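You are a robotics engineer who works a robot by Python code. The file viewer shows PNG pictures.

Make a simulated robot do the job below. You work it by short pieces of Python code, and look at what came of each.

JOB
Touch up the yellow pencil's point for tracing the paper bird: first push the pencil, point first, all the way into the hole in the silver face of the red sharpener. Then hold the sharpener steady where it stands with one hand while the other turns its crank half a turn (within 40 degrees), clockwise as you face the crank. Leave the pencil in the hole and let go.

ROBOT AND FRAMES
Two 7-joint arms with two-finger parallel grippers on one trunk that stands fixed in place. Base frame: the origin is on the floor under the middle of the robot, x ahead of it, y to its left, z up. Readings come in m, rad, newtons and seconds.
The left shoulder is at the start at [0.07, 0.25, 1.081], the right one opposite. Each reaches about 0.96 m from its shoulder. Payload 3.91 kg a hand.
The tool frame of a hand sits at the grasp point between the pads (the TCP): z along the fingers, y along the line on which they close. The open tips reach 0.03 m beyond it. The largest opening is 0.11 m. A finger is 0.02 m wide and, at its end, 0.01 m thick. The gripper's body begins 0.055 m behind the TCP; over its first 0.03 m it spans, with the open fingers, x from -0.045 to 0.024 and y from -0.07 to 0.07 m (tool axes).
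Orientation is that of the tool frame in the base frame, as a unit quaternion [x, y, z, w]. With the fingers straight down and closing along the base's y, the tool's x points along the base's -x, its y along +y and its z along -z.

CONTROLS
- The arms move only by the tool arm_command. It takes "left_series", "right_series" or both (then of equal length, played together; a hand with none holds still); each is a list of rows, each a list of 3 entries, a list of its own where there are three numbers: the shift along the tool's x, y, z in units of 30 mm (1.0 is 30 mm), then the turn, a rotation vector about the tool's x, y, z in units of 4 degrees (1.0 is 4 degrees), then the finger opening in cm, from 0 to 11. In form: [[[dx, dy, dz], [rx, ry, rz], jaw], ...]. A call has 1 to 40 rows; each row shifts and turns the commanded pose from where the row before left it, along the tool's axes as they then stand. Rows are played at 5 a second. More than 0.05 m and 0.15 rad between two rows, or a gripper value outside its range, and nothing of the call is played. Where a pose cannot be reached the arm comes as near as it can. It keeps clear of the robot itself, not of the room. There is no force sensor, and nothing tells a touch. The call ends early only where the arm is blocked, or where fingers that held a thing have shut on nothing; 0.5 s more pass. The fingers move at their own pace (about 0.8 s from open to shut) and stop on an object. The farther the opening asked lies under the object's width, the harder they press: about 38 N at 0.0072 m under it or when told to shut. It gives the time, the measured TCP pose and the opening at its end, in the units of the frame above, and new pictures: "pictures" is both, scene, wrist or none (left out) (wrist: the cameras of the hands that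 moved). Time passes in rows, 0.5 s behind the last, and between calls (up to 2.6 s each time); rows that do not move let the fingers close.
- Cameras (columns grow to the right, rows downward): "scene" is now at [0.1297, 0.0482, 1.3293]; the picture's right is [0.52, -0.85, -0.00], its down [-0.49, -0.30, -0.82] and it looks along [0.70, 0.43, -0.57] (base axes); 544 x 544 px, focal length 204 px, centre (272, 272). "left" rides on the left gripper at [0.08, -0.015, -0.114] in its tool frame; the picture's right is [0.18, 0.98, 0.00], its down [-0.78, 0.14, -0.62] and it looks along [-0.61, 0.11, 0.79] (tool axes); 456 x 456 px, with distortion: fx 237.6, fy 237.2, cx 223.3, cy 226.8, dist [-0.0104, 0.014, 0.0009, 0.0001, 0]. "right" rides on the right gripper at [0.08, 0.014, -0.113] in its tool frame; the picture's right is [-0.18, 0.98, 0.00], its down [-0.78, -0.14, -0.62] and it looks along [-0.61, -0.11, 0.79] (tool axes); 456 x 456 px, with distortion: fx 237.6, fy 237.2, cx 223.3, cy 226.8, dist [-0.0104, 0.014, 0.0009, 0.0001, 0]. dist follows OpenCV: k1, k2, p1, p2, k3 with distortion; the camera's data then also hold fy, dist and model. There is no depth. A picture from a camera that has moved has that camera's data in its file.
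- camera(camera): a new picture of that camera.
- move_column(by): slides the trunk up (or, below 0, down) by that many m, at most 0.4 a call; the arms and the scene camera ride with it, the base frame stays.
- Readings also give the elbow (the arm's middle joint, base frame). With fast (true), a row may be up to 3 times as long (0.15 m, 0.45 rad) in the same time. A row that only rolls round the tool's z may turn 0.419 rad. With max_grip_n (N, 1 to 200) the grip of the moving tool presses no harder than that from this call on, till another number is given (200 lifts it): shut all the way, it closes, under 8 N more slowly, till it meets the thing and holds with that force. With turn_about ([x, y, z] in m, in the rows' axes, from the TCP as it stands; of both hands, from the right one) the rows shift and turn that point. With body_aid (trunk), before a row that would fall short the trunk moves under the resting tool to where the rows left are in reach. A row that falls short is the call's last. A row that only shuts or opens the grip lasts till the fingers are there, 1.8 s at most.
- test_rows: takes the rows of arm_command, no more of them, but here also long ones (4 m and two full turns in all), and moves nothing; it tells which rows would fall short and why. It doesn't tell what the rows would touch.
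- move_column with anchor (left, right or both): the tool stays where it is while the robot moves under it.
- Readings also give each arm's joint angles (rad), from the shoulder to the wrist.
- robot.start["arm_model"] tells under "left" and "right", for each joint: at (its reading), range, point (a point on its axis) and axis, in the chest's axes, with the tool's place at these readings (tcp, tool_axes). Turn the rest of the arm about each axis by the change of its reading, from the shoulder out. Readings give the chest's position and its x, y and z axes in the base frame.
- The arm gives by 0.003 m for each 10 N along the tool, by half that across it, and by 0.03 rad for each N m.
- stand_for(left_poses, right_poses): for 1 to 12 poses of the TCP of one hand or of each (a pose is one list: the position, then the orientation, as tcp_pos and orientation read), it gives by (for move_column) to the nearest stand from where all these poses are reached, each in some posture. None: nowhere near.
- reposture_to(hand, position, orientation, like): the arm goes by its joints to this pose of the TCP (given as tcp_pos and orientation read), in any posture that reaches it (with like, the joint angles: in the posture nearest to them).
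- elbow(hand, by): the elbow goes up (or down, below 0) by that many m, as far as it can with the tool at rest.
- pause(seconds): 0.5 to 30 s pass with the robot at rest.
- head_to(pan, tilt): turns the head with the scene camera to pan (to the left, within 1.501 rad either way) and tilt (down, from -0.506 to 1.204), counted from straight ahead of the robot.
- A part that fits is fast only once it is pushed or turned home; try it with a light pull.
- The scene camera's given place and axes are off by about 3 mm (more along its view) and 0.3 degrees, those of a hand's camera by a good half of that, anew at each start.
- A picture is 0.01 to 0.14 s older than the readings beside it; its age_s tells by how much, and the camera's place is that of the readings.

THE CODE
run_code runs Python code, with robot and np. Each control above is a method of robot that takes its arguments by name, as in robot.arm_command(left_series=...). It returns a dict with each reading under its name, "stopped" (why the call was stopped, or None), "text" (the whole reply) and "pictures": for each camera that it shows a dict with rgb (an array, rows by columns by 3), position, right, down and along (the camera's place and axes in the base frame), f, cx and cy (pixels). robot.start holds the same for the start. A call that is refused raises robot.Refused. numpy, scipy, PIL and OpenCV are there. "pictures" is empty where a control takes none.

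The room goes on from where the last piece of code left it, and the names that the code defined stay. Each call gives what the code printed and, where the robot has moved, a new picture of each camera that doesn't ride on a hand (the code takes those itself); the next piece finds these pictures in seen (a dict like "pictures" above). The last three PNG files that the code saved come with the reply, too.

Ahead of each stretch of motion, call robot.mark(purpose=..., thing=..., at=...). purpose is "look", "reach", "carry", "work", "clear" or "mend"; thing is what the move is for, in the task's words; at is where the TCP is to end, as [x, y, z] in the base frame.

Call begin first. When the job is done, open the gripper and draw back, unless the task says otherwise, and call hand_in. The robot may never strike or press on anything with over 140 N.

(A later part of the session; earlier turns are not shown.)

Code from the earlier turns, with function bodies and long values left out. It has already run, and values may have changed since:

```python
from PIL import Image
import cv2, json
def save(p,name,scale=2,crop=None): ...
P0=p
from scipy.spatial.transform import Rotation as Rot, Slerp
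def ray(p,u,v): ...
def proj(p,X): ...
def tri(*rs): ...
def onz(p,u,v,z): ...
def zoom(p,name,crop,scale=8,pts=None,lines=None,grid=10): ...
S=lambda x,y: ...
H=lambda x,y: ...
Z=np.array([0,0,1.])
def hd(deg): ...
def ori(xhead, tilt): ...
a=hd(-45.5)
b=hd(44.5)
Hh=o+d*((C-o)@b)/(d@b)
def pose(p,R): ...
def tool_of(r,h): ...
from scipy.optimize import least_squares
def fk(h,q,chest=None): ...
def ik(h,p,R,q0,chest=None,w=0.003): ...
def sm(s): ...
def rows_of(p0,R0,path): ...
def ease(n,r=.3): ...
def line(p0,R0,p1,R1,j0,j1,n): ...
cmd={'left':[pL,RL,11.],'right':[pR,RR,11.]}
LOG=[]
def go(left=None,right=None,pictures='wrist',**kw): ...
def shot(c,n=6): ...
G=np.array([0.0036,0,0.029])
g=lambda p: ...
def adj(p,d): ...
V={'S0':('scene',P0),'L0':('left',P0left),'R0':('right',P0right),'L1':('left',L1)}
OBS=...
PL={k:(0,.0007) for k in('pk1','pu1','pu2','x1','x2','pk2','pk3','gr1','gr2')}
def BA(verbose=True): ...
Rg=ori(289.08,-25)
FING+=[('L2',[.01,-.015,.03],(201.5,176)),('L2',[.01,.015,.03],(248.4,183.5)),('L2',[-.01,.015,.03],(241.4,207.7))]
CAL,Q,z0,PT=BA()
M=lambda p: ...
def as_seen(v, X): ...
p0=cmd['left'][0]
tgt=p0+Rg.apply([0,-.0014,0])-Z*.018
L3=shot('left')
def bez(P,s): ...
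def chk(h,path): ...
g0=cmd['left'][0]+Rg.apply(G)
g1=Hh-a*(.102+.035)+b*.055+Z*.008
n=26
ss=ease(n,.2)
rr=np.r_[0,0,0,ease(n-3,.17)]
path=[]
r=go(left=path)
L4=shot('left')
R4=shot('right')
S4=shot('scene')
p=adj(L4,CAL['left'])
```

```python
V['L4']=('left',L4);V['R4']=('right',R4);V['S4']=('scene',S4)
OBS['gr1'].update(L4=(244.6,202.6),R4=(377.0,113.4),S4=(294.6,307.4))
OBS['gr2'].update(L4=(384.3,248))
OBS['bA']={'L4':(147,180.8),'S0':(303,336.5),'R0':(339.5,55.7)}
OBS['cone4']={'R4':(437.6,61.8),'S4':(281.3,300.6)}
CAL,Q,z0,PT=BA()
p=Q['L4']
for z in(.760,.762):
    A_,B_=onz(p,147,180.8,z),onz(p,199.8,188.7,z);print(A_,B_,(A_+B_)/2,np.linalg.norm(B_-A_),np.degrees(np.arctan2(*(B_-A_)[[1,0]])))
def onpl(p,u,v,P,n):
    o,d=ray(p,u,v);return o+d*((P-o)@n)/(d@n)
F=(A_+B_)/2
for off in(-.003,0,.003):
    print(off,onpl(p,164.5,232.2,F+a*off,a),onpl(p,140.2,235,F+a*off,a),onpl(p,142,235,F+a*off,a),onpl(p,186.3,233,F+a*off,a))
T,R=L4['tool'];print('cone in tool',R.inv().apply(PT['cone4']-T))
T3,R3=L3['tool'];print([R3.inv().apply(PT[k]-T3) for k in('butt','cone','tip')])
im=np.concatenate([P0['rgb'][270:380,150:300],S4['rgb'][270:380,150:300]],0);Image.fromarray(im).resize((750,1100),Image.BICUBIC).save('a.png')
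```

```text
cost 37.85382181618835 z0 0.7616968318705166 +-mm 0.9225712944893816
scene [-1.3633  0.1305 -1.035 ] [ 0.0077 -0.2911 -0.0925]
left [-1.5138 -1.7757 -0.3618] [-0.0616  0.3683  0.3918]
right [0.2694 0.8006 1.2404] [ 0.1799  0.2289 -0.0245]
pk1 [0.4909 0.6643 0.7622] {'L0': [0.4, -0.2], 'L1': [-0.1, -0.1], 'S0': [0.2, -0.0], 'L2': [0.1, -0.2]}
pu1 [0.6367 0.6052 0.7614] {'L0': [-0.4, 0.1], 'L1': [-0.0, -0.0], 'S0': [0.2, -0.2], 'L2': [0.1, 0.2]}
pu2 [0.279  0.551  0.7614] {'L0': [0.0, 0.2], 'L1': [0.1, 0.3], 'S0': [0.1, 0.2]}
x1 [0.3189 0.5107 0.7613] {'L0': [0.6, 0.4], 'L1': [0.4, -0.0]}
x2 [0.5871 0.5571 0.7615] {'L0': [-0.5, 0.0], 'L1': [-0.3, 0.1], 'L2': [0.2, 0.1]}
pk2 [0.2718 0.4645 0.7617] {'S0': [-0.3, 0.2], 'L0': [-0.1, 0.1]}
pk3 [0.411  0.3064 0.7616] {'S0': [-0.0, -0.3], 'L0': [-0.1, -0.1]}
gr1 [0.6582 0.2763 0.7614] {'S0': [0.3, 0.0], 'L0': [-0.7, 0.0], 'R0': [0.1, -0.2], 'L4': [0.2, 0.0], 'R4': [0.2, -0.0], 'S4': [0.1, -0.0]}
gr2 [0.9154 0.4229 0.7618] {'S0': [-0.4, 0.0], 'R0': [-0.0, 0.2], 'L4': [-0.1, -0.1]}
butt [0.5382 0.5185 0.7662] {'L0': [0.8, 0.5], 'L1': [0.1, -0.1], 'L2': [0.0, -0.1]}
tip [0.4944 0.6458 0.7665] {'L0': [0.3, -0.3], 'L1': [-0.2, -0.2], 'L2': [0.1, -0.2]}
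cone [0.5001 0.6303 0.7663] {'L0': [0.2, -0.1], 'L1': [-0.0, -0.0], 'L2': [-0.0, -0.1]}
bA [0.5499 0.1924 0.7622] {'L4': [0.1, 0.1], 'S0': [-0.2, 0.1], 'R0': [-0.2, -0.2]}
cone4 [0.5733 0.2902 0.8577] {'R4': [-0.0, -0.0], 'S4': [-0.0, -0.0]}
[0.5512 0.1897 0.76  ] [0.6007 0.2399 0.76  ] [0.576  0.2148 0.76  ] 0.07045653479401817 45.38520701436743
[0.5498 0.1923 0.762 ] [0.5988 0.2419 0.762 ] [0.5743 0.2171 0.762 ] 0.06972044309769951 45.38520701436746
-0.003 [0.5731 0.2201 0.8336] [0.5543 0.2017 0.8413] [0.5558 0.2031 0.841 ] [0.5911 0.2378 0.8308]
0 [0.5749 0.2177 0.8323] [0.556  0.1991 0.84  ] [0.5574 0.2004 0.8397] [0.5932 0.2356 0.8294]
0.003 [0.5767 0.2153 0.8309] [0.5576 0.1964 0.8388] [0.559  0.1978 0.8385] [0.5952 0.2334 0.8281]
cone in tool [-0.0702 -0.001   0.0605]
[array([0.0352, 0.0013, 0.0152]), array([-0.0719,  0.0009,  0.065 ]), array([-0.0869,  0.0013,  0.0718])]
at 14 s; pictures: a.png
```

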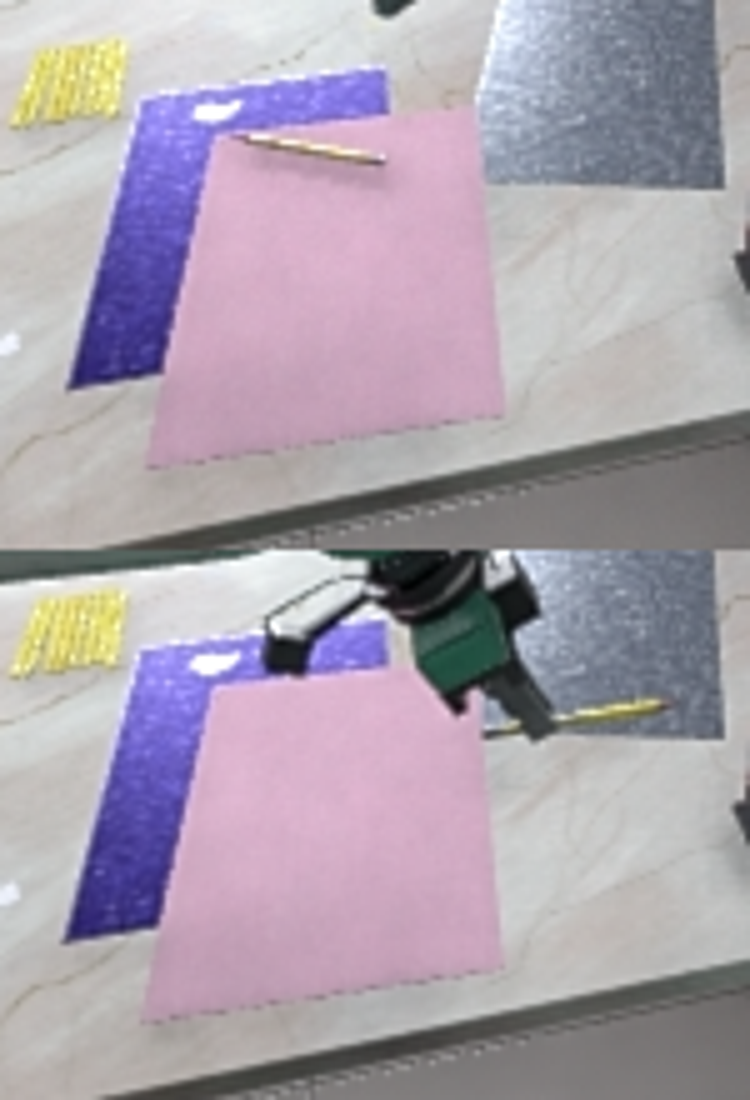

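```python
a=hd(-45.2);b=hd(44.8);F=np.array([.5745,.2168,.8325])
Rh=ori(134.8,25);hold=F+a*.052+Z*.002
p0,R0_=cmd['right'][:2];rv=(R0_.inv()*Rh).as_rotvec();n=16
rr=np.r_[ease(n-4),[1]*4]
path=[(bez([p0,hold-Rh.apply([0,0,.17]),hold-Rh.apply([0,0,.09]),hold],s_),R0_*Rot.from_rotvec(rv*r_),11) for s_,r_ in zip(ease(n),rr)]
chk('right',path)
print(np.array([[(P-F)@a,(P-F)@b,P[2]] for P,_,_ in path]))
robot.mark(purpose='reach',thing='red sharpener',at=list(map(float,hold)))
r=go(right=path)
R5=shot('right');R5['tool']=tool_of(r,'right');save(R5,'a.png',2)
L5=shot('left');L5['tool']=tool_of(r,'left');save(L5,'b.png',2)
S5=shot('scene');zoom(S5,'c.png',(240,250,365,345),8)
```

```text
16 max step 0.04397058524056348 max turn 0.10599006259886179 every row is in reach
[[ 0.1669 -0.1577  1.1484]
 [ 0.1633 -0.1448  1.135 ]
 [ 0.1572 -0.1248  1.1136]
 [ 0.149  -0.1001  1.0854]
 [ 0.1388 -0.0734  1.052 ]
 [ 0.1282 -0.0506  1.0195]
 [ 0.1178 -0.0332  0.9899]
 [ 0.1077 -0.0203  0.9627]
 [ 0.0978 -0.0112  0.9374]
 [ 0.0879 -0.0054  0.9137]
 [ 0.078  -0.002   0.8912]
 [ 0.0687 -0.0005  0.8706]
 [ 0.0615 -0.0001  0.8548]
 [ 0.0562 -0.      0.8436]
 [ 0.0531 -0.      0.8368]
 [ 0.052  -0.      0.8345]]
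right tcp [0.609  0.1795 0.8347] err mm [-2.141  -0.4023  0.2   ] rot err deg [ 0.1432  0.0923 -0.0024] w 0.1101 q [1.471, -0.098, -1.607, 0.953, -1.21, 1.379, -1.354]
t 18.6 stopped None chest [0.0046, 0.0021, 1.0801]
at 19 s; pictures: scene, a.png, b.png, c.png
```

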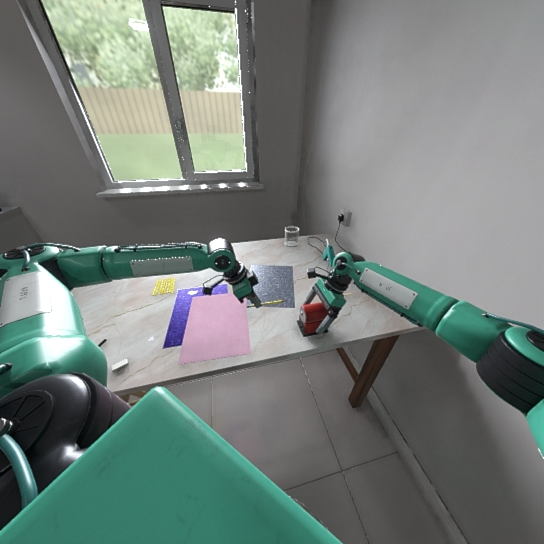

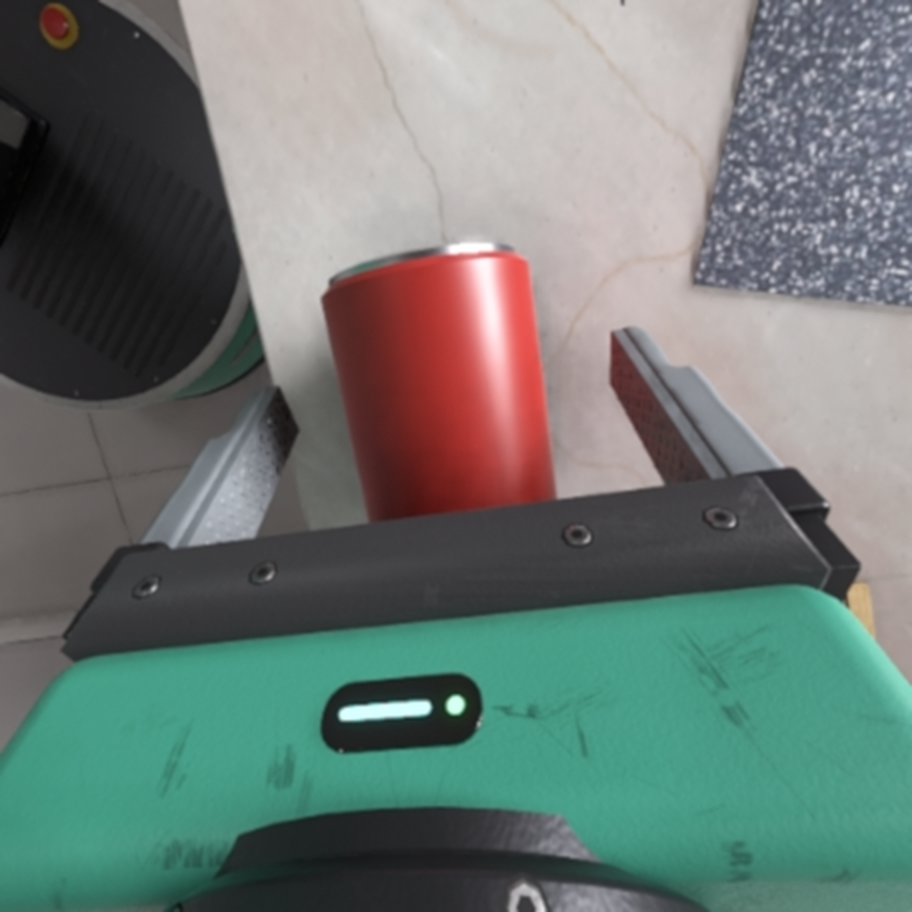

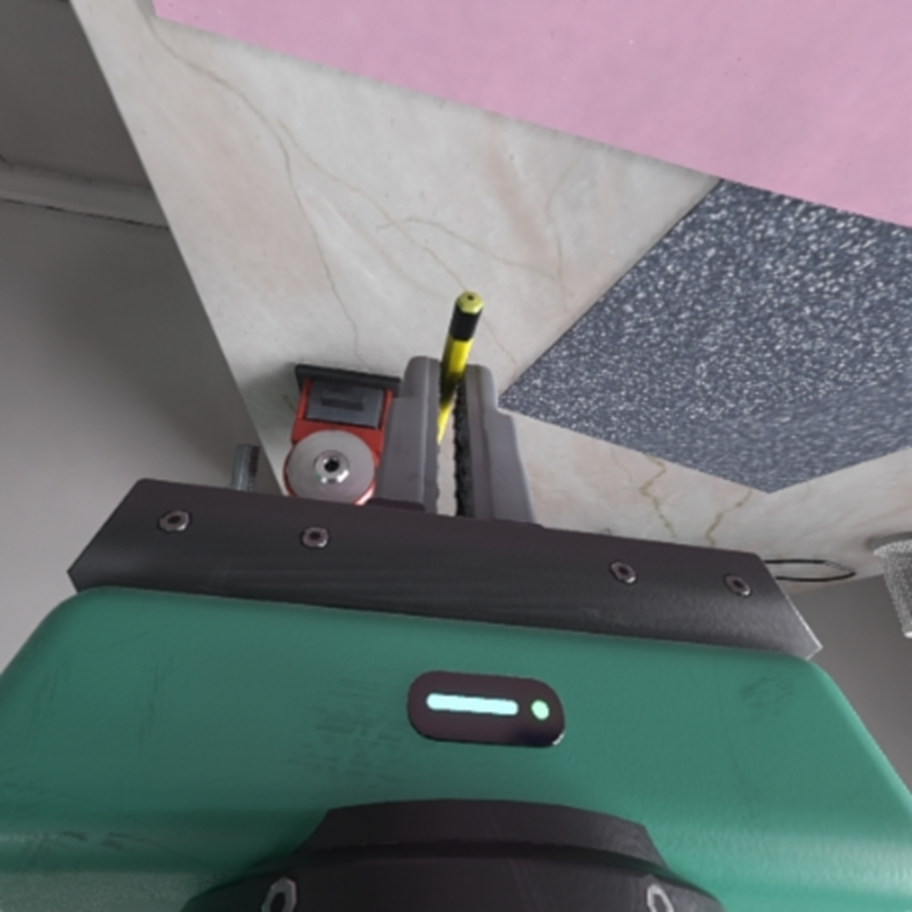

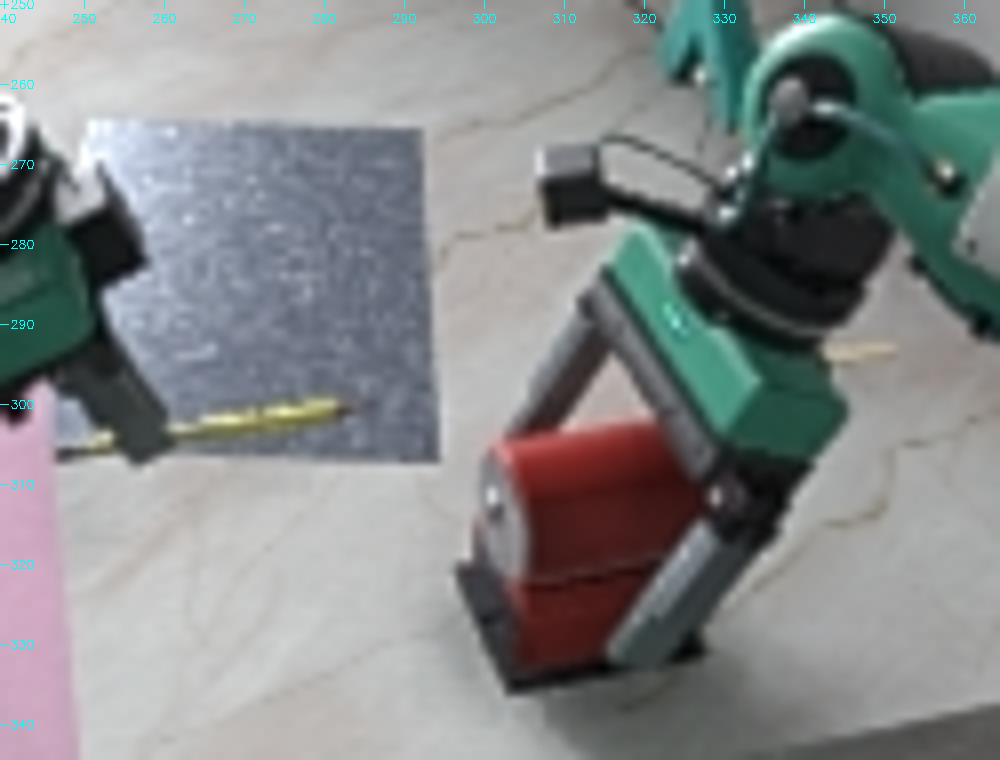

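```python
def tool_from_cam(p,ref):
    T,R=ref['tool'];Rm=Rot.from_matrix(M(p)@M(ref).T@R.as_matrix())
    return p['position']-Rm.apply(R.inv().apply(ref['position']-T)),Rm
def snap(c,n=6):
    p=shot(c,n)
    if c!='scene': p['tool']=tool_from_cam(p,P0left if c=='left' else P0right)
    return p
R5b=snap('right');L5b=snap('left')
for h,x in(('left',L4),('left',L5),('left',L5b),('right',R5),('right',R5b)): print(x['tool'][0],np.degrees((x['tool'][1]*cmd[h][1].inv()).as_rotvec()))
print(cv2.phaseCorrelate(g(R5)[0:150,130:450],g(R5b)[0:150,130:450]),cv2.phaseCorrelate(g(L5)[0:200,260:450],g(L5b)[0:200,260:450]))
from scipy.ndimage import map_coordinates
def redge(p,v,u0,u1):
    im=p['rgb'].astype(float);row=im[v,:,1]
    us=np.linspace(u0,u1,400);s=np.interp(us,np.arange(456),row)
    red=np.interp(us,np.arange(456),im[v,:,0]-im[v,:,1]);i=np.argmax(red>30)
    uc=us[i];sg=np.sign(u1-u0);uu=np.linspace(uc-4*sg,uc+4*sg,161);s=np.interp(uu,np.arange(456),row)
    return uu[np.argmax(s<(s[0]+s[-1])/2)]
def cyl(p,vs=range(155,235,5)):
    E=[[(redge(p,v,140,225),v) for v in vs],[(redge(p,v,298,225),v) for v in vs]]
    return E
E5=cyl(R5b);print(np.array(E5)[:,::4])
p=adj(R5b,CAL['right'])
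def fitcyl(p,E,z):
    def f(x):
        ax=hd(x[1]);P=F+b*x[0];P=np.r_[P[:2],z]
        return [abs((o-P)@np.cross(d,ax))/np.linalg.norm(np.cross(d,ax))-x[2] for e in E for o,d in [ray(p,*q) for q in e]]
    s=least_squares(f,[0,-45,.028],x_scale=[.001,1,.001]);return s.x,np.abs(s.fun).max()
for z in(.83,.8325,.835): print(z,fitcyl(p,E5,z))
T,R=R5b['tool'];print('tcp',(T-F)@a,(T-F)@b)
zoom(p,'a.png',(150,105,280,165),8,pts=[F,F+b*.028,F-b*.028,F+Z*.028]);zoom(p,'b.png',(290,0,400,160),6,pts=[PT['gr1']])
```

```text
[0.5114 0.3544 0.8829] [-0.1372  0.1481  0.1523]
[0.5118 0.3543 0.8826] [-0.1514 -0.1423 -0.3277]
[0.5105 0.3531 0.8829] [ 0.0747 -0.2357 -0.3999]
[0.609  0.1795 0.8347] [ 0.1432  0.0923 -0.0024]
[0.6103 0.18   0.8363] [ 0.1233  0.0267 -0.0387]
((0.002216000874597057, -0.018336630922121344), 0.9757628675301869) ((0.013143955692171971, -0.004897708469570716), 0.9960903423031171)
[[[161.3815 155.    ]
  [165.6291 175.    ]
  [170.4397 195.    ]
  [174.7004 215.    ]]

 [[266.2279 155.    ]
  [268.8064 175.    ]
  [271.2008 195.    ]
  [273.4803 215.    ]]]
0.83 (array([  0.0003, -44.7449,   0.0288]), np.float64(0.0002267065332943359))
0.8325 (array([  0.0005, -44.7449,   0.0283]), np.float64(0.00022268288065161942))
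0.835 (array([  0.0008, -44.7449,   0.0278]), np.float64(0.0002186592279487809))
tcp 0.05136967893449297 -0.0005040871092131149
at 19 s; pictures: a.png, b.png
```

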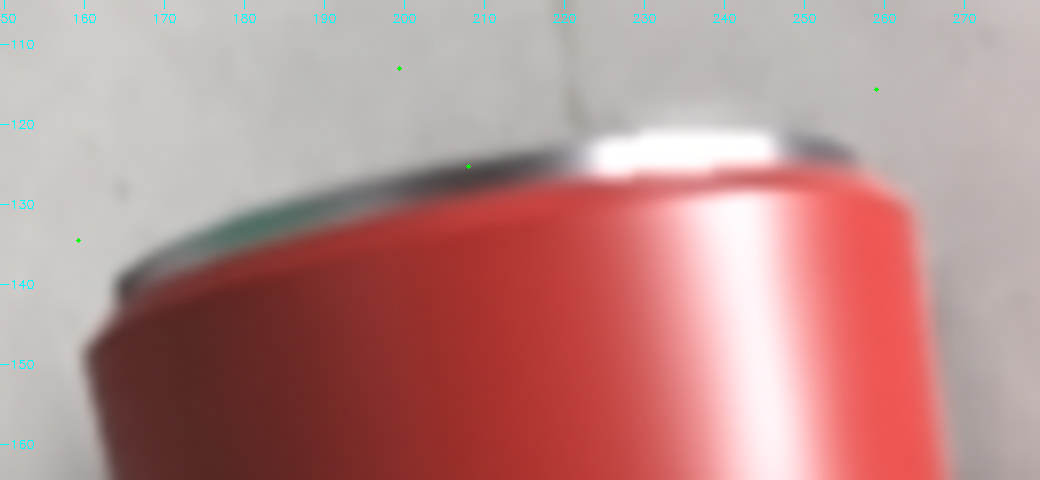

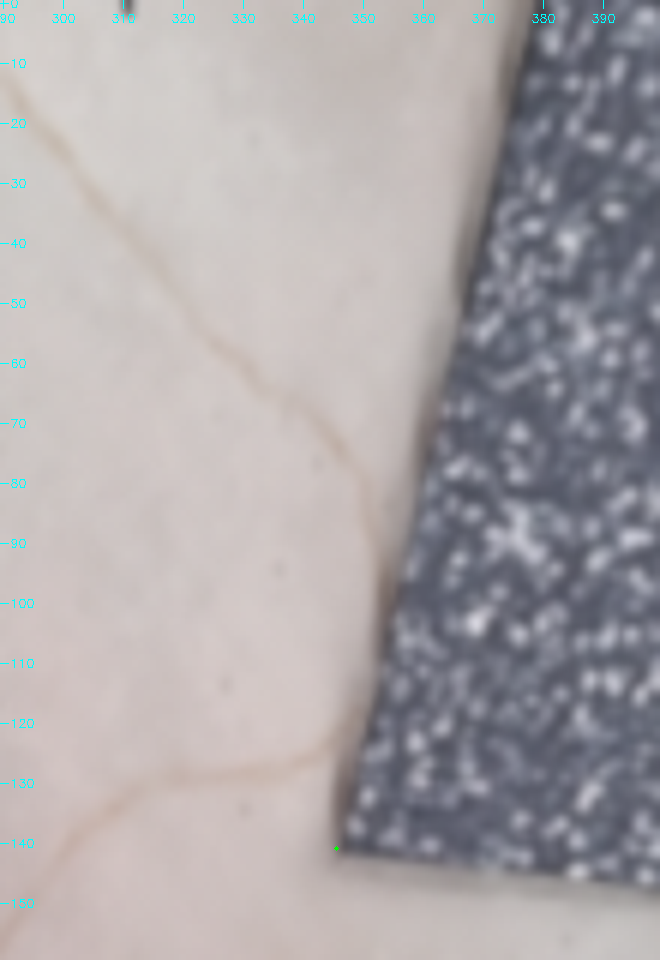

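```python
V['R5']=('right',R5b);OBS['gr1']['R5']=(346,141.5);OBS['tip4']={'R4':(423.2,75),'R5':(310.7,2.7)}
CAL,Q,z0,PT=BA(False)
T,R=L5['tool']
loc=lambda X:np.array([(X-F)@a,(X-F)@b,X[2]])
print(z0,'tip',loc(PT['tip4']),R.inv().apply(PT['tip4']-T),'cone',loc(PT['cone4']))
p0=cmd['right'][0];Rh2=ori(135.2,25);p1=p0+b*.0013
robot.mark(purpose='reach',thing='red sharpener',at=list(map(float,p1)))
r=go(right=[(p1,Rh2,7.5),(p1,Rh2,0)],max_grip_n=25)
R6=snap('right');save(R6,'a.png',2);L6=snap('left');zoom(L6,'b.png',(130,170,215,260),11)
print(np.array(cyl(R6))[:,::4])
```

```text
0.7615006488969234 tip [-0.0342  0.0515  0.8543] [-0.0853  0.0003  0.0714] cone [-0.0524  0.0509  0.8571]
right tcp [0.6108 0.181  0.8361] err mm [-1.2634  0.1817  1.6   ] rot err deg [-0.0276  0.1362 -0.107 ] w 0.0579 q [1.471, -0.106, -1.607, 0.939, -1.21, 1.388, -1.365]
t 20.9 stopped None chest [0.0045, 0.002, 1.0801]
[[[158.9751 155.    ]
  [163.2227 175.    ]
  [169.4094 195.    ]
  [170.0852 215.    ]]

 [[264.2006 155.    ]
  [272.7268 175.    ]
  [272.2541 195.    ]
  [271.6291 215.    ]]]
at 21 s; pictures: scene, a.png, b.png
```

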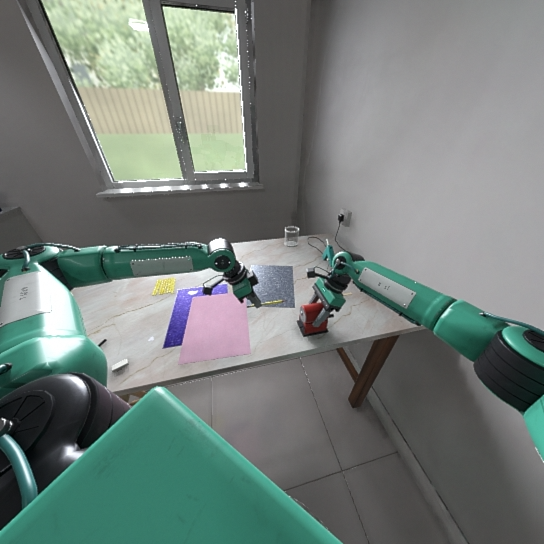

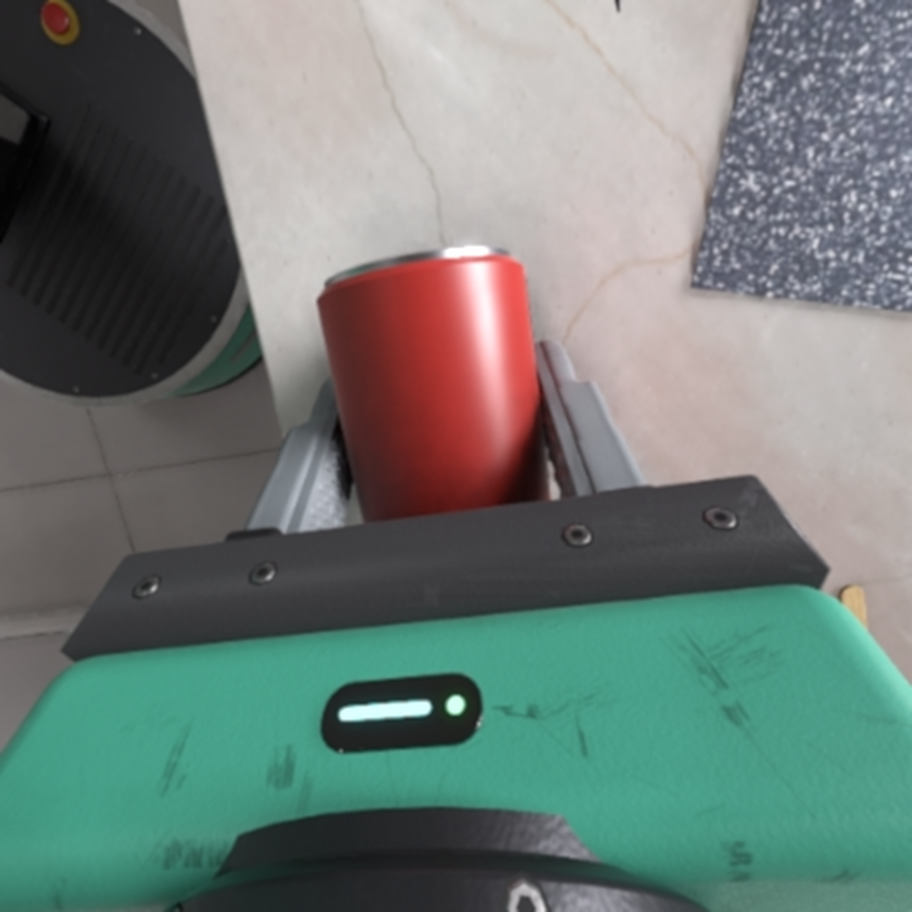

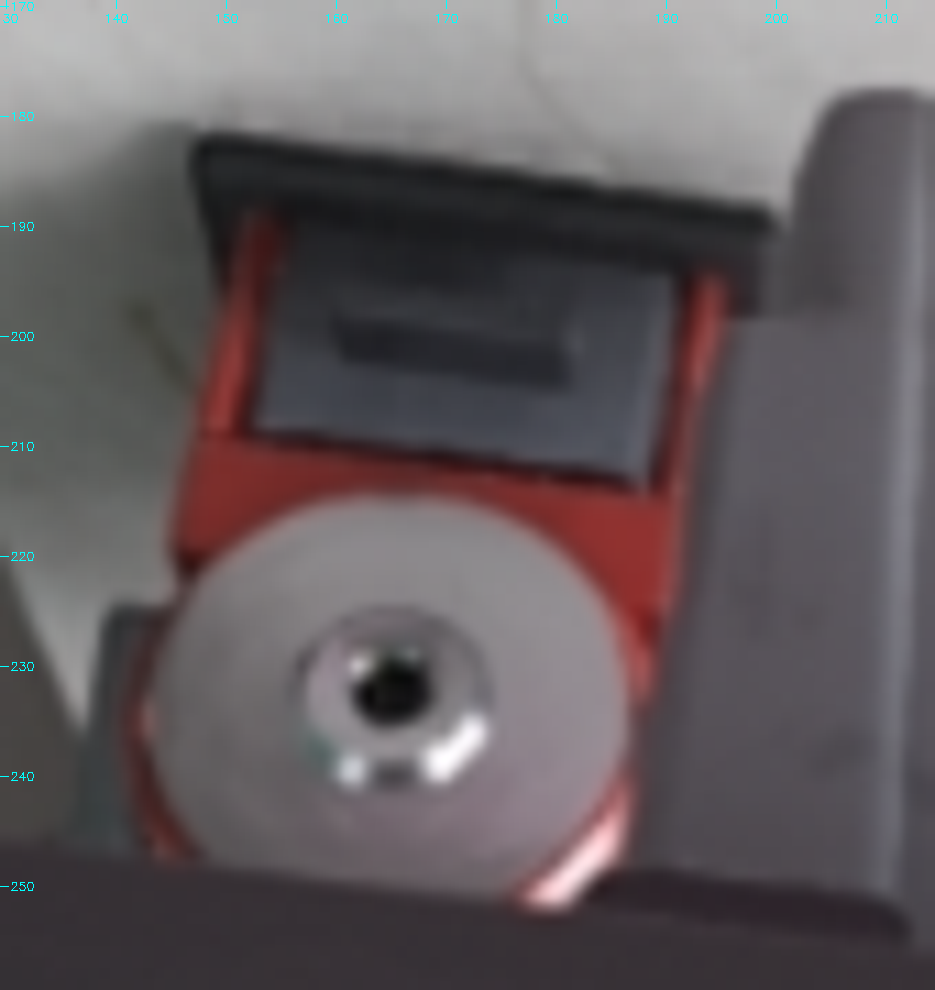

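```python
R6=snap('right',10);L6=snap('left',10);S6=snap('scene',10)
TIP=np.array([-0.0853,0.0,0.0705])
Ri=ori(135.25,-25);p0,R0_=cmd['left'][:2]
off=np.array([0,0,.0016])
tipT=F-a*.007+b*.0005;tipT[2]=.8312
p1=tipT-Ri.apply(TIP)-off
rv=(R0_.inv()*Ri).as_rotvec()
path=[(bez([p0,p1-a*.022,p1],s_),R0_*Rot.from_rotvec(rv*s_),0) for s_ in ease(8)]
robot.mark(purpose='carry',thing='yellow pencil',at=list(map(float,p1)))
r=go(left=path)
R7=snap('right');save(R7,'a.png',2);L7=snap('left');save(L7,'b.png',2)
```

```text
left tcp [0.492  0.2988 0.8586] err mm [-1.8596  1.2789  1.1546] rot err deg [-0.0149 -0.2396 -0.1476] w 0.006 q [1.607, 1.312, -1.756, 2.22, 1.417, -1.012, 0.152]
t 22.8 stopped None chest [0.0046, 0.0018, 1.0801]
at 23 s; pictures: scene, a.png, b.png
```

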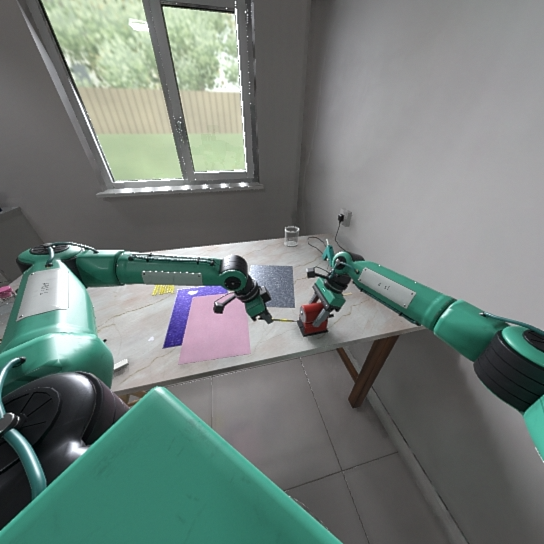

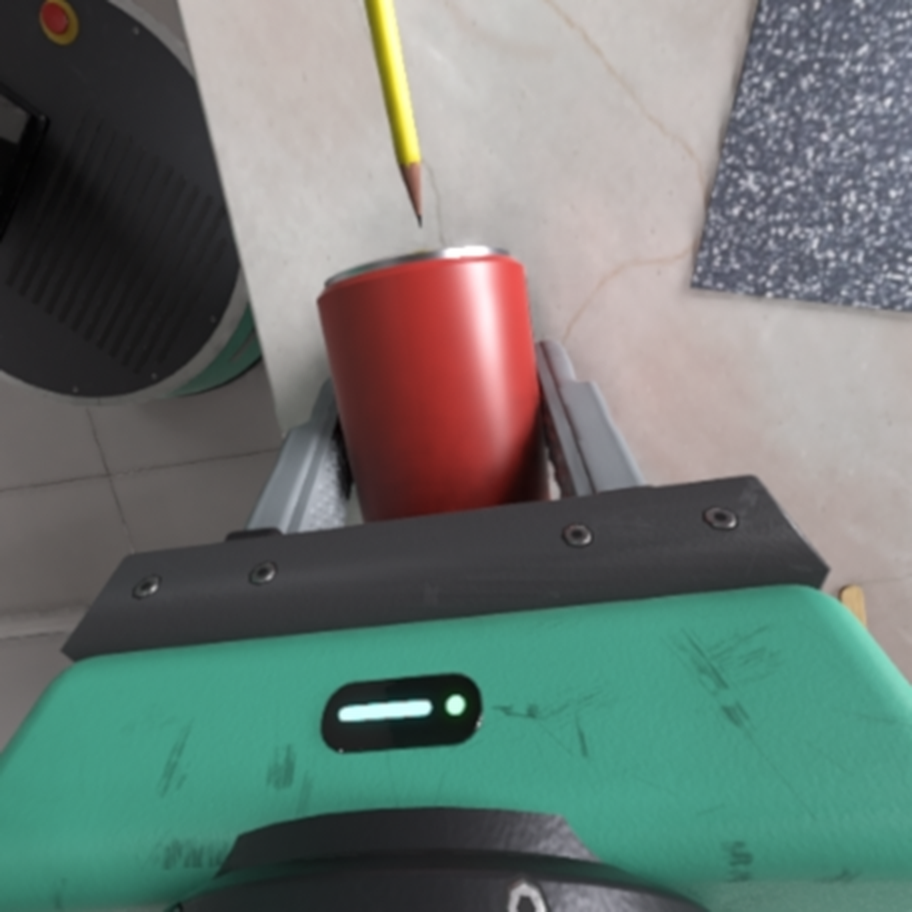

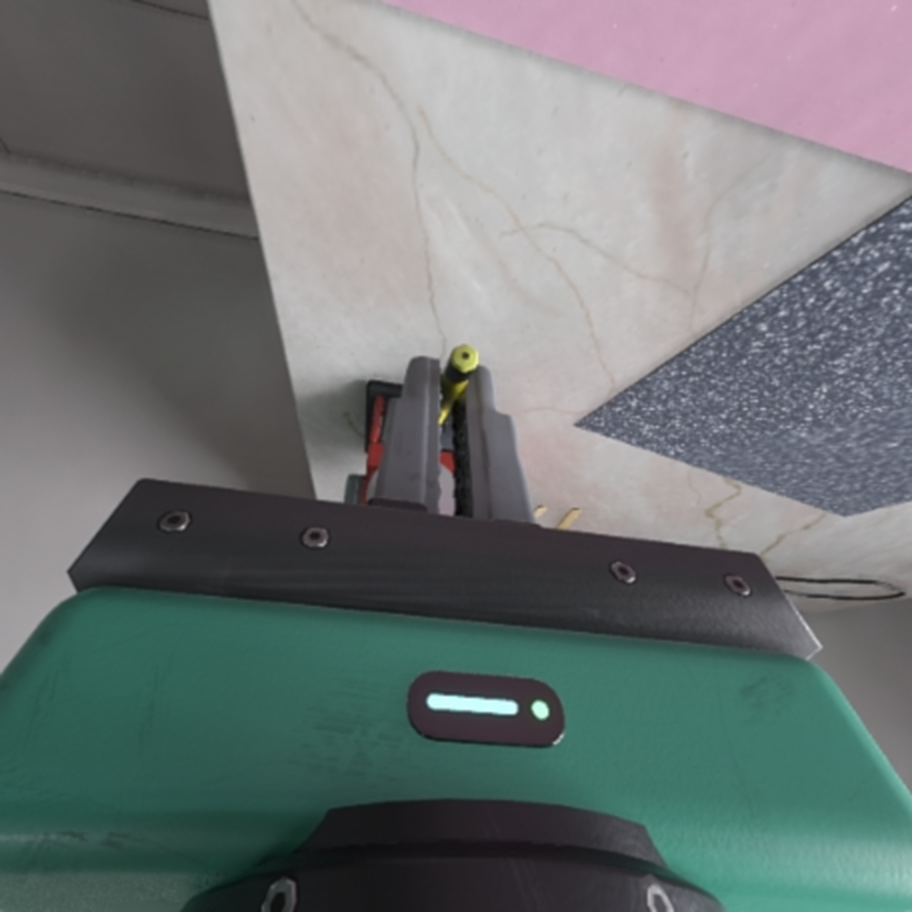

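```python
R8=snap('right',10);L8=snap('left',10);S8=snap('scene',10)
zoom(S8,'a.png',(245,285,335,345),11)
zoom(L8,'b.png',(170,160,270,260),9)
zoom(R8,'c.png',(160,0,260,140),7)
print(np.abs(L8['rgb'][160:220,215:245].astype(int)-L7['rgb'][160:220,215:245]).mean(),np.abs(L6['rgb'][140:220,215:245].astype(int)-L5['rgb'][140:220,215:245]).mean())
print(r['text']);print(LOG[-2]['left_width'])
```

```text
1.487962962962963 0.5133333333333333
t: 22.8
left_tcp_pos: [0.492, 0.2988, 0.8586]
left_orientation: [0.373, 0.902, -0.082, 0.202]
left_width: 0.006
left_joint angles: [1.607, 1.312, -1.756, 2.22, 1.417, -1.012, 0.152]
left_elbow: [0.193, 0.6303, 1.0815]
right_tcp_pos: [0.6108, 0.1811, 0.8361]
right_orientation: [0.373, 0.902, 0.082, -0.201]
right_width: 0.0579
right_joint angles: [1.471, -0.108, -1.607, 0.939, -1.21, 1.388, -1.365]
right_elbow: [0.4637, -0.1857, 1.0404]
left joints allow a turn about the tool's z of: [3.142, -2.793]
trunk travel left (down, up): [-0.516, 0.424]
chest position: [0.0046, 0.0018, 1.0801]
chest axes: [[1.0, 0.0, -0.0038], [0.0, 1.0, -0.0018], [0.0038, 0.0018, 1.0]]
head pan, tilt: [0.552, 0.609]
0.0066
at 23 s; pictures: a.png, b.png, c.png
```

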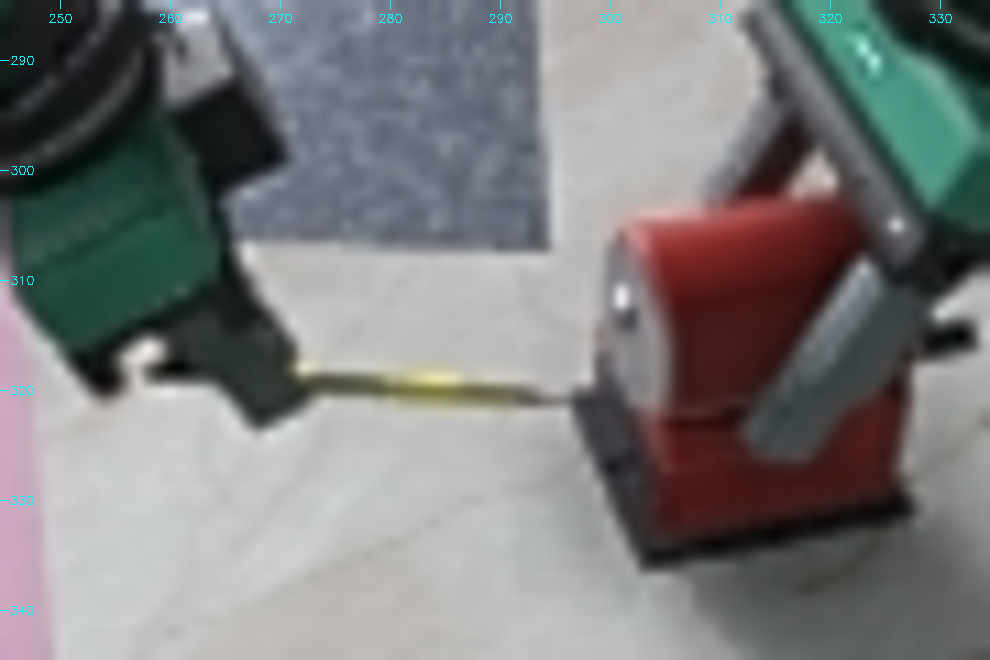

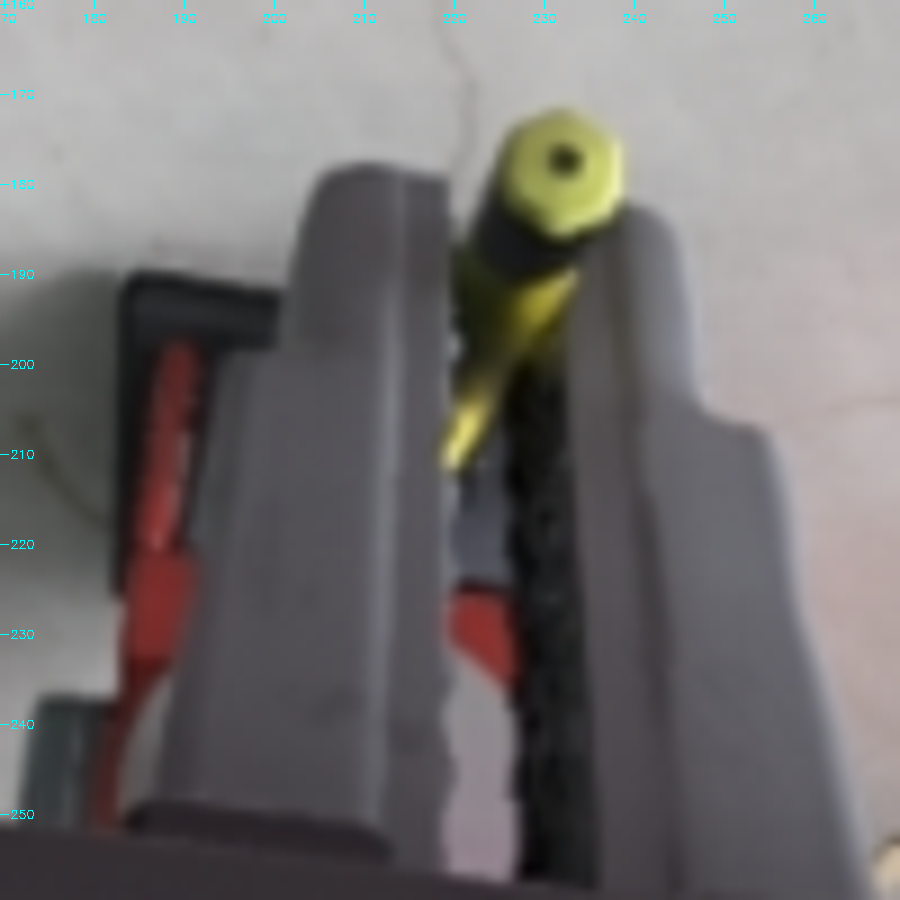

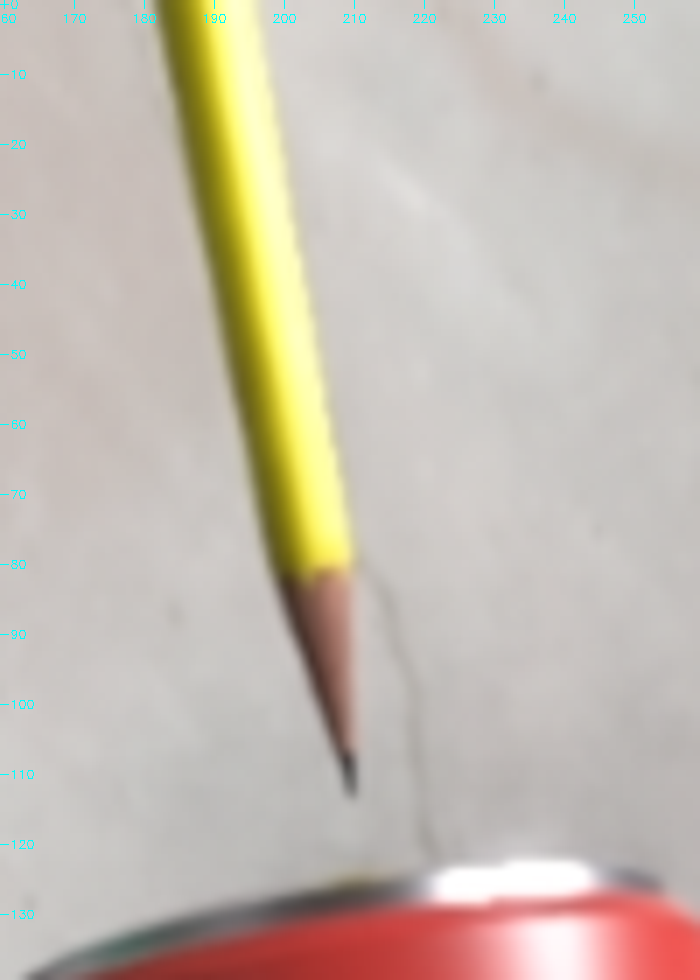

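```python
def yline_scene(p,us,vf,hw=4):
    im=p['rgb'].astype(float);out=[]
    for u_ in us:
        v0=int(round(vf(u_)));vs=np.arange(v0-hw,v0+hw+1);c=im[vs,u_,2]
        bg=np.linspace(c[0],c[-1],len(c));w=bg-c
        out.append((u_,float((w*vs).sum()/w.sum())))
    return out
def yline_right(p,vs,uf,hw=13):
    im=p['rgb'].astype(float);out=[];wd=[]
    for v_ in vs:
        u0=int(round(uf(v_)));us=np.linspace(u0-hw,u0+hw,521);c=np.interp(us,np.arange(456),im[v_,:,2])
        l=us[np.argmax(c<(c[:40].mean()+c[:260].min())/2)]
        y=np.interp(us,np.arange(456),im[v_,:,1]-im[v_,:,2]);rr_=us[::-1][np.argmax(y[::-1]>45)]
        out.append(((l+rr_)/2,v_));wd.append(rr_-l)
    return out,wd
SL=yline_scene(S8,range(275,292),lambda u:319+(u-274)*.085);print(np.array(SL)[:,1])
RLn,wd=yline_right(R8,range(2,78,8),lambda v:189.3+v*.185);print(np.array(RLn)[:,0],np.array(wd))
zoom(L8,'a.png',(275,195,335,235),12);zoom(R8,'b.png',(330,125,380,160),12)
zoom(S8,'c.png',(290,298,325,340),24)
def rim(p,c,angs,r0,r1,ch=lambda im:im[...,1]):
    im=ch(p['rgb'].astype(float));out=[]
    for t in np.radians(angs):
        rs=np.linspace(r0,r1,200);s=map_coordinates(im,[c[1]+rs*np.sin(t),c[0]+rs*np.cos(t)],order=3)
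        i=np.argmin(np.gradient(s));out.append((c[0]+rs[i]*np.cos(t),c[1]+rs[i]*np.sin(t)))
    return out
D6=rim(L6,(164.8,234.3),list(range(200,371,10))+[150,160,170,190],18,24);print(np.linalg.norm(np.array(D6)-(164.8,234.3),axis=1))
```

```text
[319.4935 319.7035 319.7598 319.7218 319.8863 319.8264 319.8415 319.9245
 319.9596 320.0443 320.1423 320.2347 320.1411 320.2346 320.4185 320.6333
 320.6359]
[189.075 190.525 192.2   193.55  195.175 196.9   198.3   199.9   201.575
 203.05 ] [13.85 13.55 13.6  13.3  12.95 13.1  12.9  12.6  12.65 12.6 ]
[21.1055 20.6834 21.0452 20.3819 20.1709 20.0201 19.8693 19.598  19.9598
 20.2915 20.7136 21.2563 21.5578 22.0402 22.0402 21.8593 21.7387 21.6181
 21.2864 21.6181 21.7387 21.5879]
at 23 s; pictures: a.png, b.png, c.png
```

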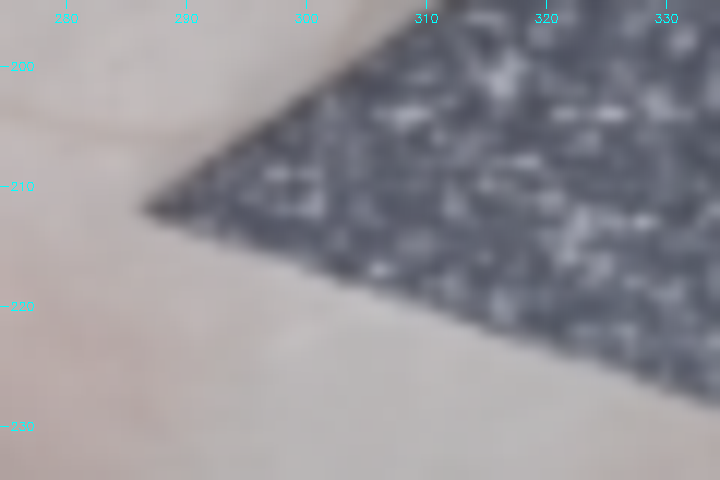

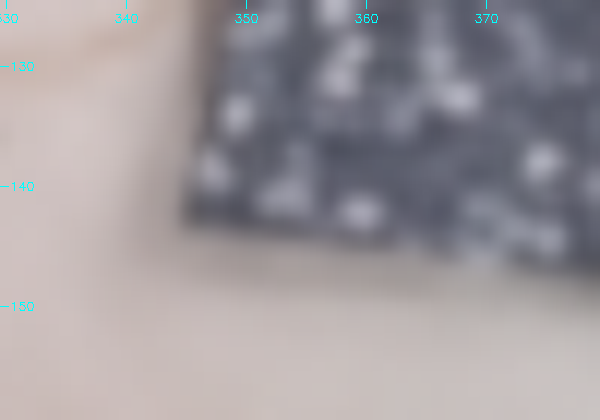

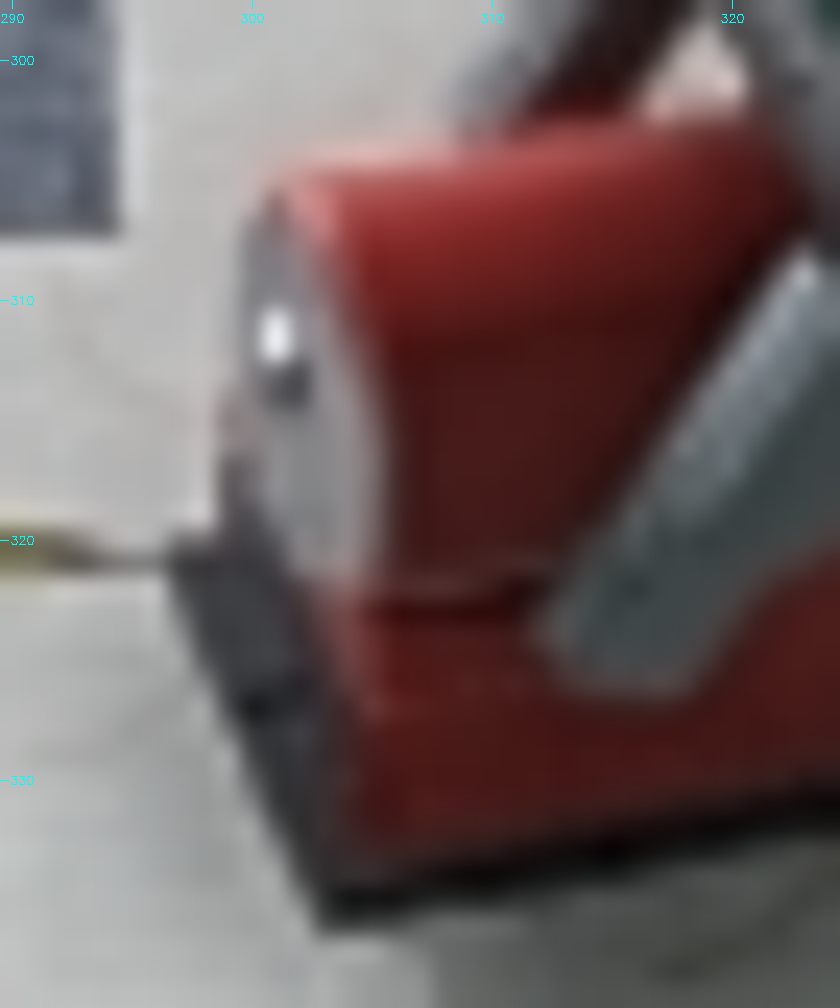

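```python
V.update(L6=('left',L6),L8=('left',L8),R8=('right',R8),S8=('scene',S8))
for k in('tip4','cone4'): OBS.pop(k,None)
for v in('L4','R4','S4'):
    V.pop(v,None)
    for k in OBS: OBS[k].pop(v,None)
OBS['gr1'].update(L6=(244.6,202.2),L8=(285.7,212.1),R8=(344.5,143.2),S8=(294.6,307.5))
OBS['gr2'].update(L6=(385.2,246.0),L8=(422,257.3))
OBS['bA'].update(L6=(147,181.0),L8=(183.3,189.3),S8=(302.9,336.6))
OBS['bB']={'L6':(200.2,188.5),'S8':(296.3,321.5)}
PL['bA']=(-.0005,.0007);PL['bB']=(-.0005,.0007)
E8=[[(redge(R8,v,140,225),v) for v in range(155,186,5)],[(redge(R8,v,298,225),v) for v in range(138,166,4)]]
def rldist(p,q,P,ax):
    o,d=ray(p,*q);n=np.cross(d,ax);return (o-P)@n/np.linalg.norm(n)
def dirv(yaw,pitch): return hd(yaw)*np.cos(np.radians(pitch))+Z*np.sin(np.radians(pitch))
def toprim(p,us,vf):
    out=[]
    for u_ in us:
        vs=np.linspace(vf(u_)-4,vf(u_)+4,161);s=map_coordinates(p['rgb'][...,0].astype(float),[vs,np.full_like(vs,u_)],order=3)
        out.append((u_,vs[np.argmin(np.gradient(s))]))
    return out
TR=toprim(R8,range(170,216,5),lambda u:np.interp(u,[164,185,215],[140,131,124.5]));print(np.array(TR)[:,1])
def ex_sharp(Q,e):
    Hc=e[:3];ax=hd(e[3]);res=[]
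    res+=[(np.linalg.norm(onpl(Q['L6'],*q,Hc,ax)-Hc)-e[4])/.0008 for q in D6]
    res+=[(abs(rldist(Q['R8'],q,Hc,ax))-e[5])/.0005 for ee in E8 for q in ee]
    res+=[(abs(rldist(Q['R5'],q,Hc,ax))-e[5])/.0008 for ee in E5 for q in ee[::2]]
    th=np.linspace(-1.2,1.2,60);cp=proj(Q['R8'],Hc+e[4]*(np.outer(np.cos(th),Z)+np.outer(np.sin(th),np.cross(Z,ax))))
    res+=[(np.interp(q[0],cp[:,0],cp[:,1])-q[1])/1. for q in TR]
    res+=[(abs(rldist(Q['S8'],q,Hc,ax))-e[5])/.001 for q in[(304,303.7),(308,303.2)]]
    res+=list((proj(Q['S8'],Hc)[0]-(301.9,313.6))/.4)
    return res
def ex_pen(Q,e):
    Bt=e[6:9];d=dirv(e[9],e[10]);res=[]
    res+=list((proj(Q['L8'],Bt)[0]-(232.2,177.2))/.3)
    res+=list((proj(Q['R8'],Bt+d*e[11])[0]-(209.6,113.4))/.5)
    res+=list((proj(Q['R8'],Bt+d*e[12])[0]-(204.3,82.5))/.8)
    res+=[rldist(Q['R8'],q,Bt,d)/.0004 for q in RLn]
    res+=[rldist(Q['S8'],q,Bt,d)/.001 for q in SL]
    res+=[(e[11]-.1375)/.002,(e[12]-.119)/.001]
    return res
def BA2(exs,e0,es):
    cams=['scene','left','right'];vs=list(V);ps=list(OBS)
    X0=np.array([tri(*[ray(V[v][1],*q) for v,q in OBS[k].items()])[0] for k in ps])
    sg={'scene':np.r_[.003,.003,.005,[np.radians(.35)]*3],'left':np.r_[.0018,.0018,.003,[np.radians(.25)]*3]};sg['right']=sg['left']
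    sv=np.r_[[.0007]*3,[np.radians(.12)]*3];ne=len(e0)
    def un(x):
        c={k:x[6*i:6*i+6]*sg[k] for i,k in enumerate(cams)};o=18
        w={k:x[o+6*i:o+6*i+6]*sv for i,k in enumerate(vs)};o+=6*len(vs)
        return c,w,.762+x[o]*.001,X0+.001*x[o+1:-ne].reshape(-1,3),o,e0+x[-ne:]*es
    def f(x):
        c,w,z0,X,o,e=un(x);res=[x[:o]]
        Q={v:adj(V[v][1],c[V[v][0]]+w[v]) for v in vs}
        for v,t,q in FING:
            T,R=V[v][1]['tool'];res.append((proj(adj(V[v][1],c[V[v][0]]),T+R.apply(t))[0]-q)/.8)
        for k,Xk in zip(ps,X):
            for v,q in OBS[k].items(): res.append((proj(Q[v],Xk)[0]-q)/.5)
            if k in PL: res.append([(Xk[2]-z0-PL[k][0])/PL[k][1]])
        for ex in exs: res.append(ex(Q,e))
        return np.concatenate(res)
    s=least_squares(f,np.zeros(18+6*len(vs)+1+3*len(ps)+ne),max_nfev=12)
    c,w,z0,X,o,e=un(s.x);cov=np.linalg.inv(s.jac.T@s.jac)
    Q={v:adj(V[v][1],c[V[v][0]]+w[v]) for v in vs}
    print('cost',s.cost,'z0',z0,'e',e,'sd',np.sqrt(np.diag(cov))[-ne:]*es)
    for ex in exs: print(np.round(ex(Q,e),1))
    for k,Xk in zip(ps,X):
        if k in('gr1','gr2','bA','bB'): print(k,Xk,{v:(proj(Q[v],Xk)[0]-q).round(1).tolist() for v,q in OBS[k].items()})
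    return c,Q,z0,dict(zip(ps,X)),e
e0=np.r_[F+a*.004,-44.8,.026,.0285,.478,.313,.845,-45,-17,.1375,.119];es=np.r_[[.001]*3,1,.001,.001,[.001]*3,1,1,.001,.001]
CAL,Q,z0,PT,e=BA2([ex_sharp,ex_pen],e0,es)
Hc=e[:3];Bt=e[6:9];dP=dirv(e[9],e[10]);tipW=Bt+dP*e[11]
print('hole',loc(Hc),'butt',loc(Bt),'tip',loc(tipW))
T,R=L8['tool'];Bt_t=R.inv().apply(as_seen('L8',Bt)-T);tip_t=R.inv().apply(as_seen('L8',tipW)-T);print(Bt_t,tip_t)
print('hole ray',loc(onz(Q['L6'],165.2,232.3,Hc[2])))
```

```text
[135.4286 133.7357 132.3929 130.75   129.4167 128.4833 127.5    126.6167
 125.5833 125.3   ]
cost 53.58643352851462 z0 0.7615657544169657 e [  0.5781   0.2134   0.831  -44.8437   0.0259   0.0288   0.4744   0.3167
   0.8486 -44.8882 -20.5454   0.1368   0.1189] sd [0.0006 0.0005 0.0008 0.5914 0.0003 0.0002 0.0008 0.0007 0.0009 0.2905
 0.5859 0.001  0.0009]
[-0.4 -0.5  0.7  0.2  0.4  0.4  0.3 -0.3 -0.   0.   0.1  0.3  0.   0.2
 -0.1 -0.4 -0.4 -0.  -0.  -0.  -0.2 -0.2  0.   0.2  0.2  0.1  0.  -0.1
 -0.2 -0.2  0.   0.   0.   0.2 -0.  -0.1  0.1  0.1  0.1 -0.3 -0.3 -0.2
 -0.2 -0.2 -0.2 -0.2 -0.1 -0.1 -0.2 -0.2 -0.3 -0.3  0.2  0.  -0.2  0.
  0.1 -0.  -0.1 -0.1  0.1 -0.3  1.7  1.  -0.1  0.2]
[ 0.  -0.1  1.1 -0.2  0.   0.   0.1  0.1 -0.1  0.1 -0.  -0.3 -0.2 -0.3
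 -0.6 -0.5  0.3  0.7  0.7  0.3  0.6  0.1 -0.1 -0.1 -0.2 -0.2 -0.1 -0.1
 -0.6 -0.6 -0.2  0.2 -0.  -0.4 -0.1]
gr1 [0.6585 0.2751 0.7613] {'S0': [0.4, -0.2], 'L0': [-0.8, -0.1], 'R0': [0.4, -0.1], 'R5': [-0.2, 0.1], 'L6': [0.5, -0.2], 'L8': [0.1, 0.2], 'R8': [0.0, -0.1], 'S8': [0.0, -0.5]}
gr2 [0.9147 0.4207 0.7617] {'S0': [-0.4, 0.0], 'R0': [-0.1, 0.2], 'L6': [-0.1, -0.3], 'L8': [0.0, 0.2]}
bA [0.5502 0.191  0.7613] {'S0': [0.0, 0.0], 'R0': [-0.3, -0.2], 'L6': [0.1, 0.0], 'L8': [0.1, -0.1], 'S8': [-0.1, -0.3]}
bB [0.6001 0.2399 0.7608] {'L6': [-0.3, -0.0], 'S8': [-0.2, -0.8]}
hole [0.005  0.0002 0.831 ] butt [-0.1414 -0.0006  0.8486] tip [-0.0133  0.0001  0.8006]
[ 0.0274  0.0008 -0.    ] [-0.0682  0.0005  0.0978]
hole ray [0.0026 0.0003 0.831 ]
at 23 s; pictures: none, as the robot has not moved
```

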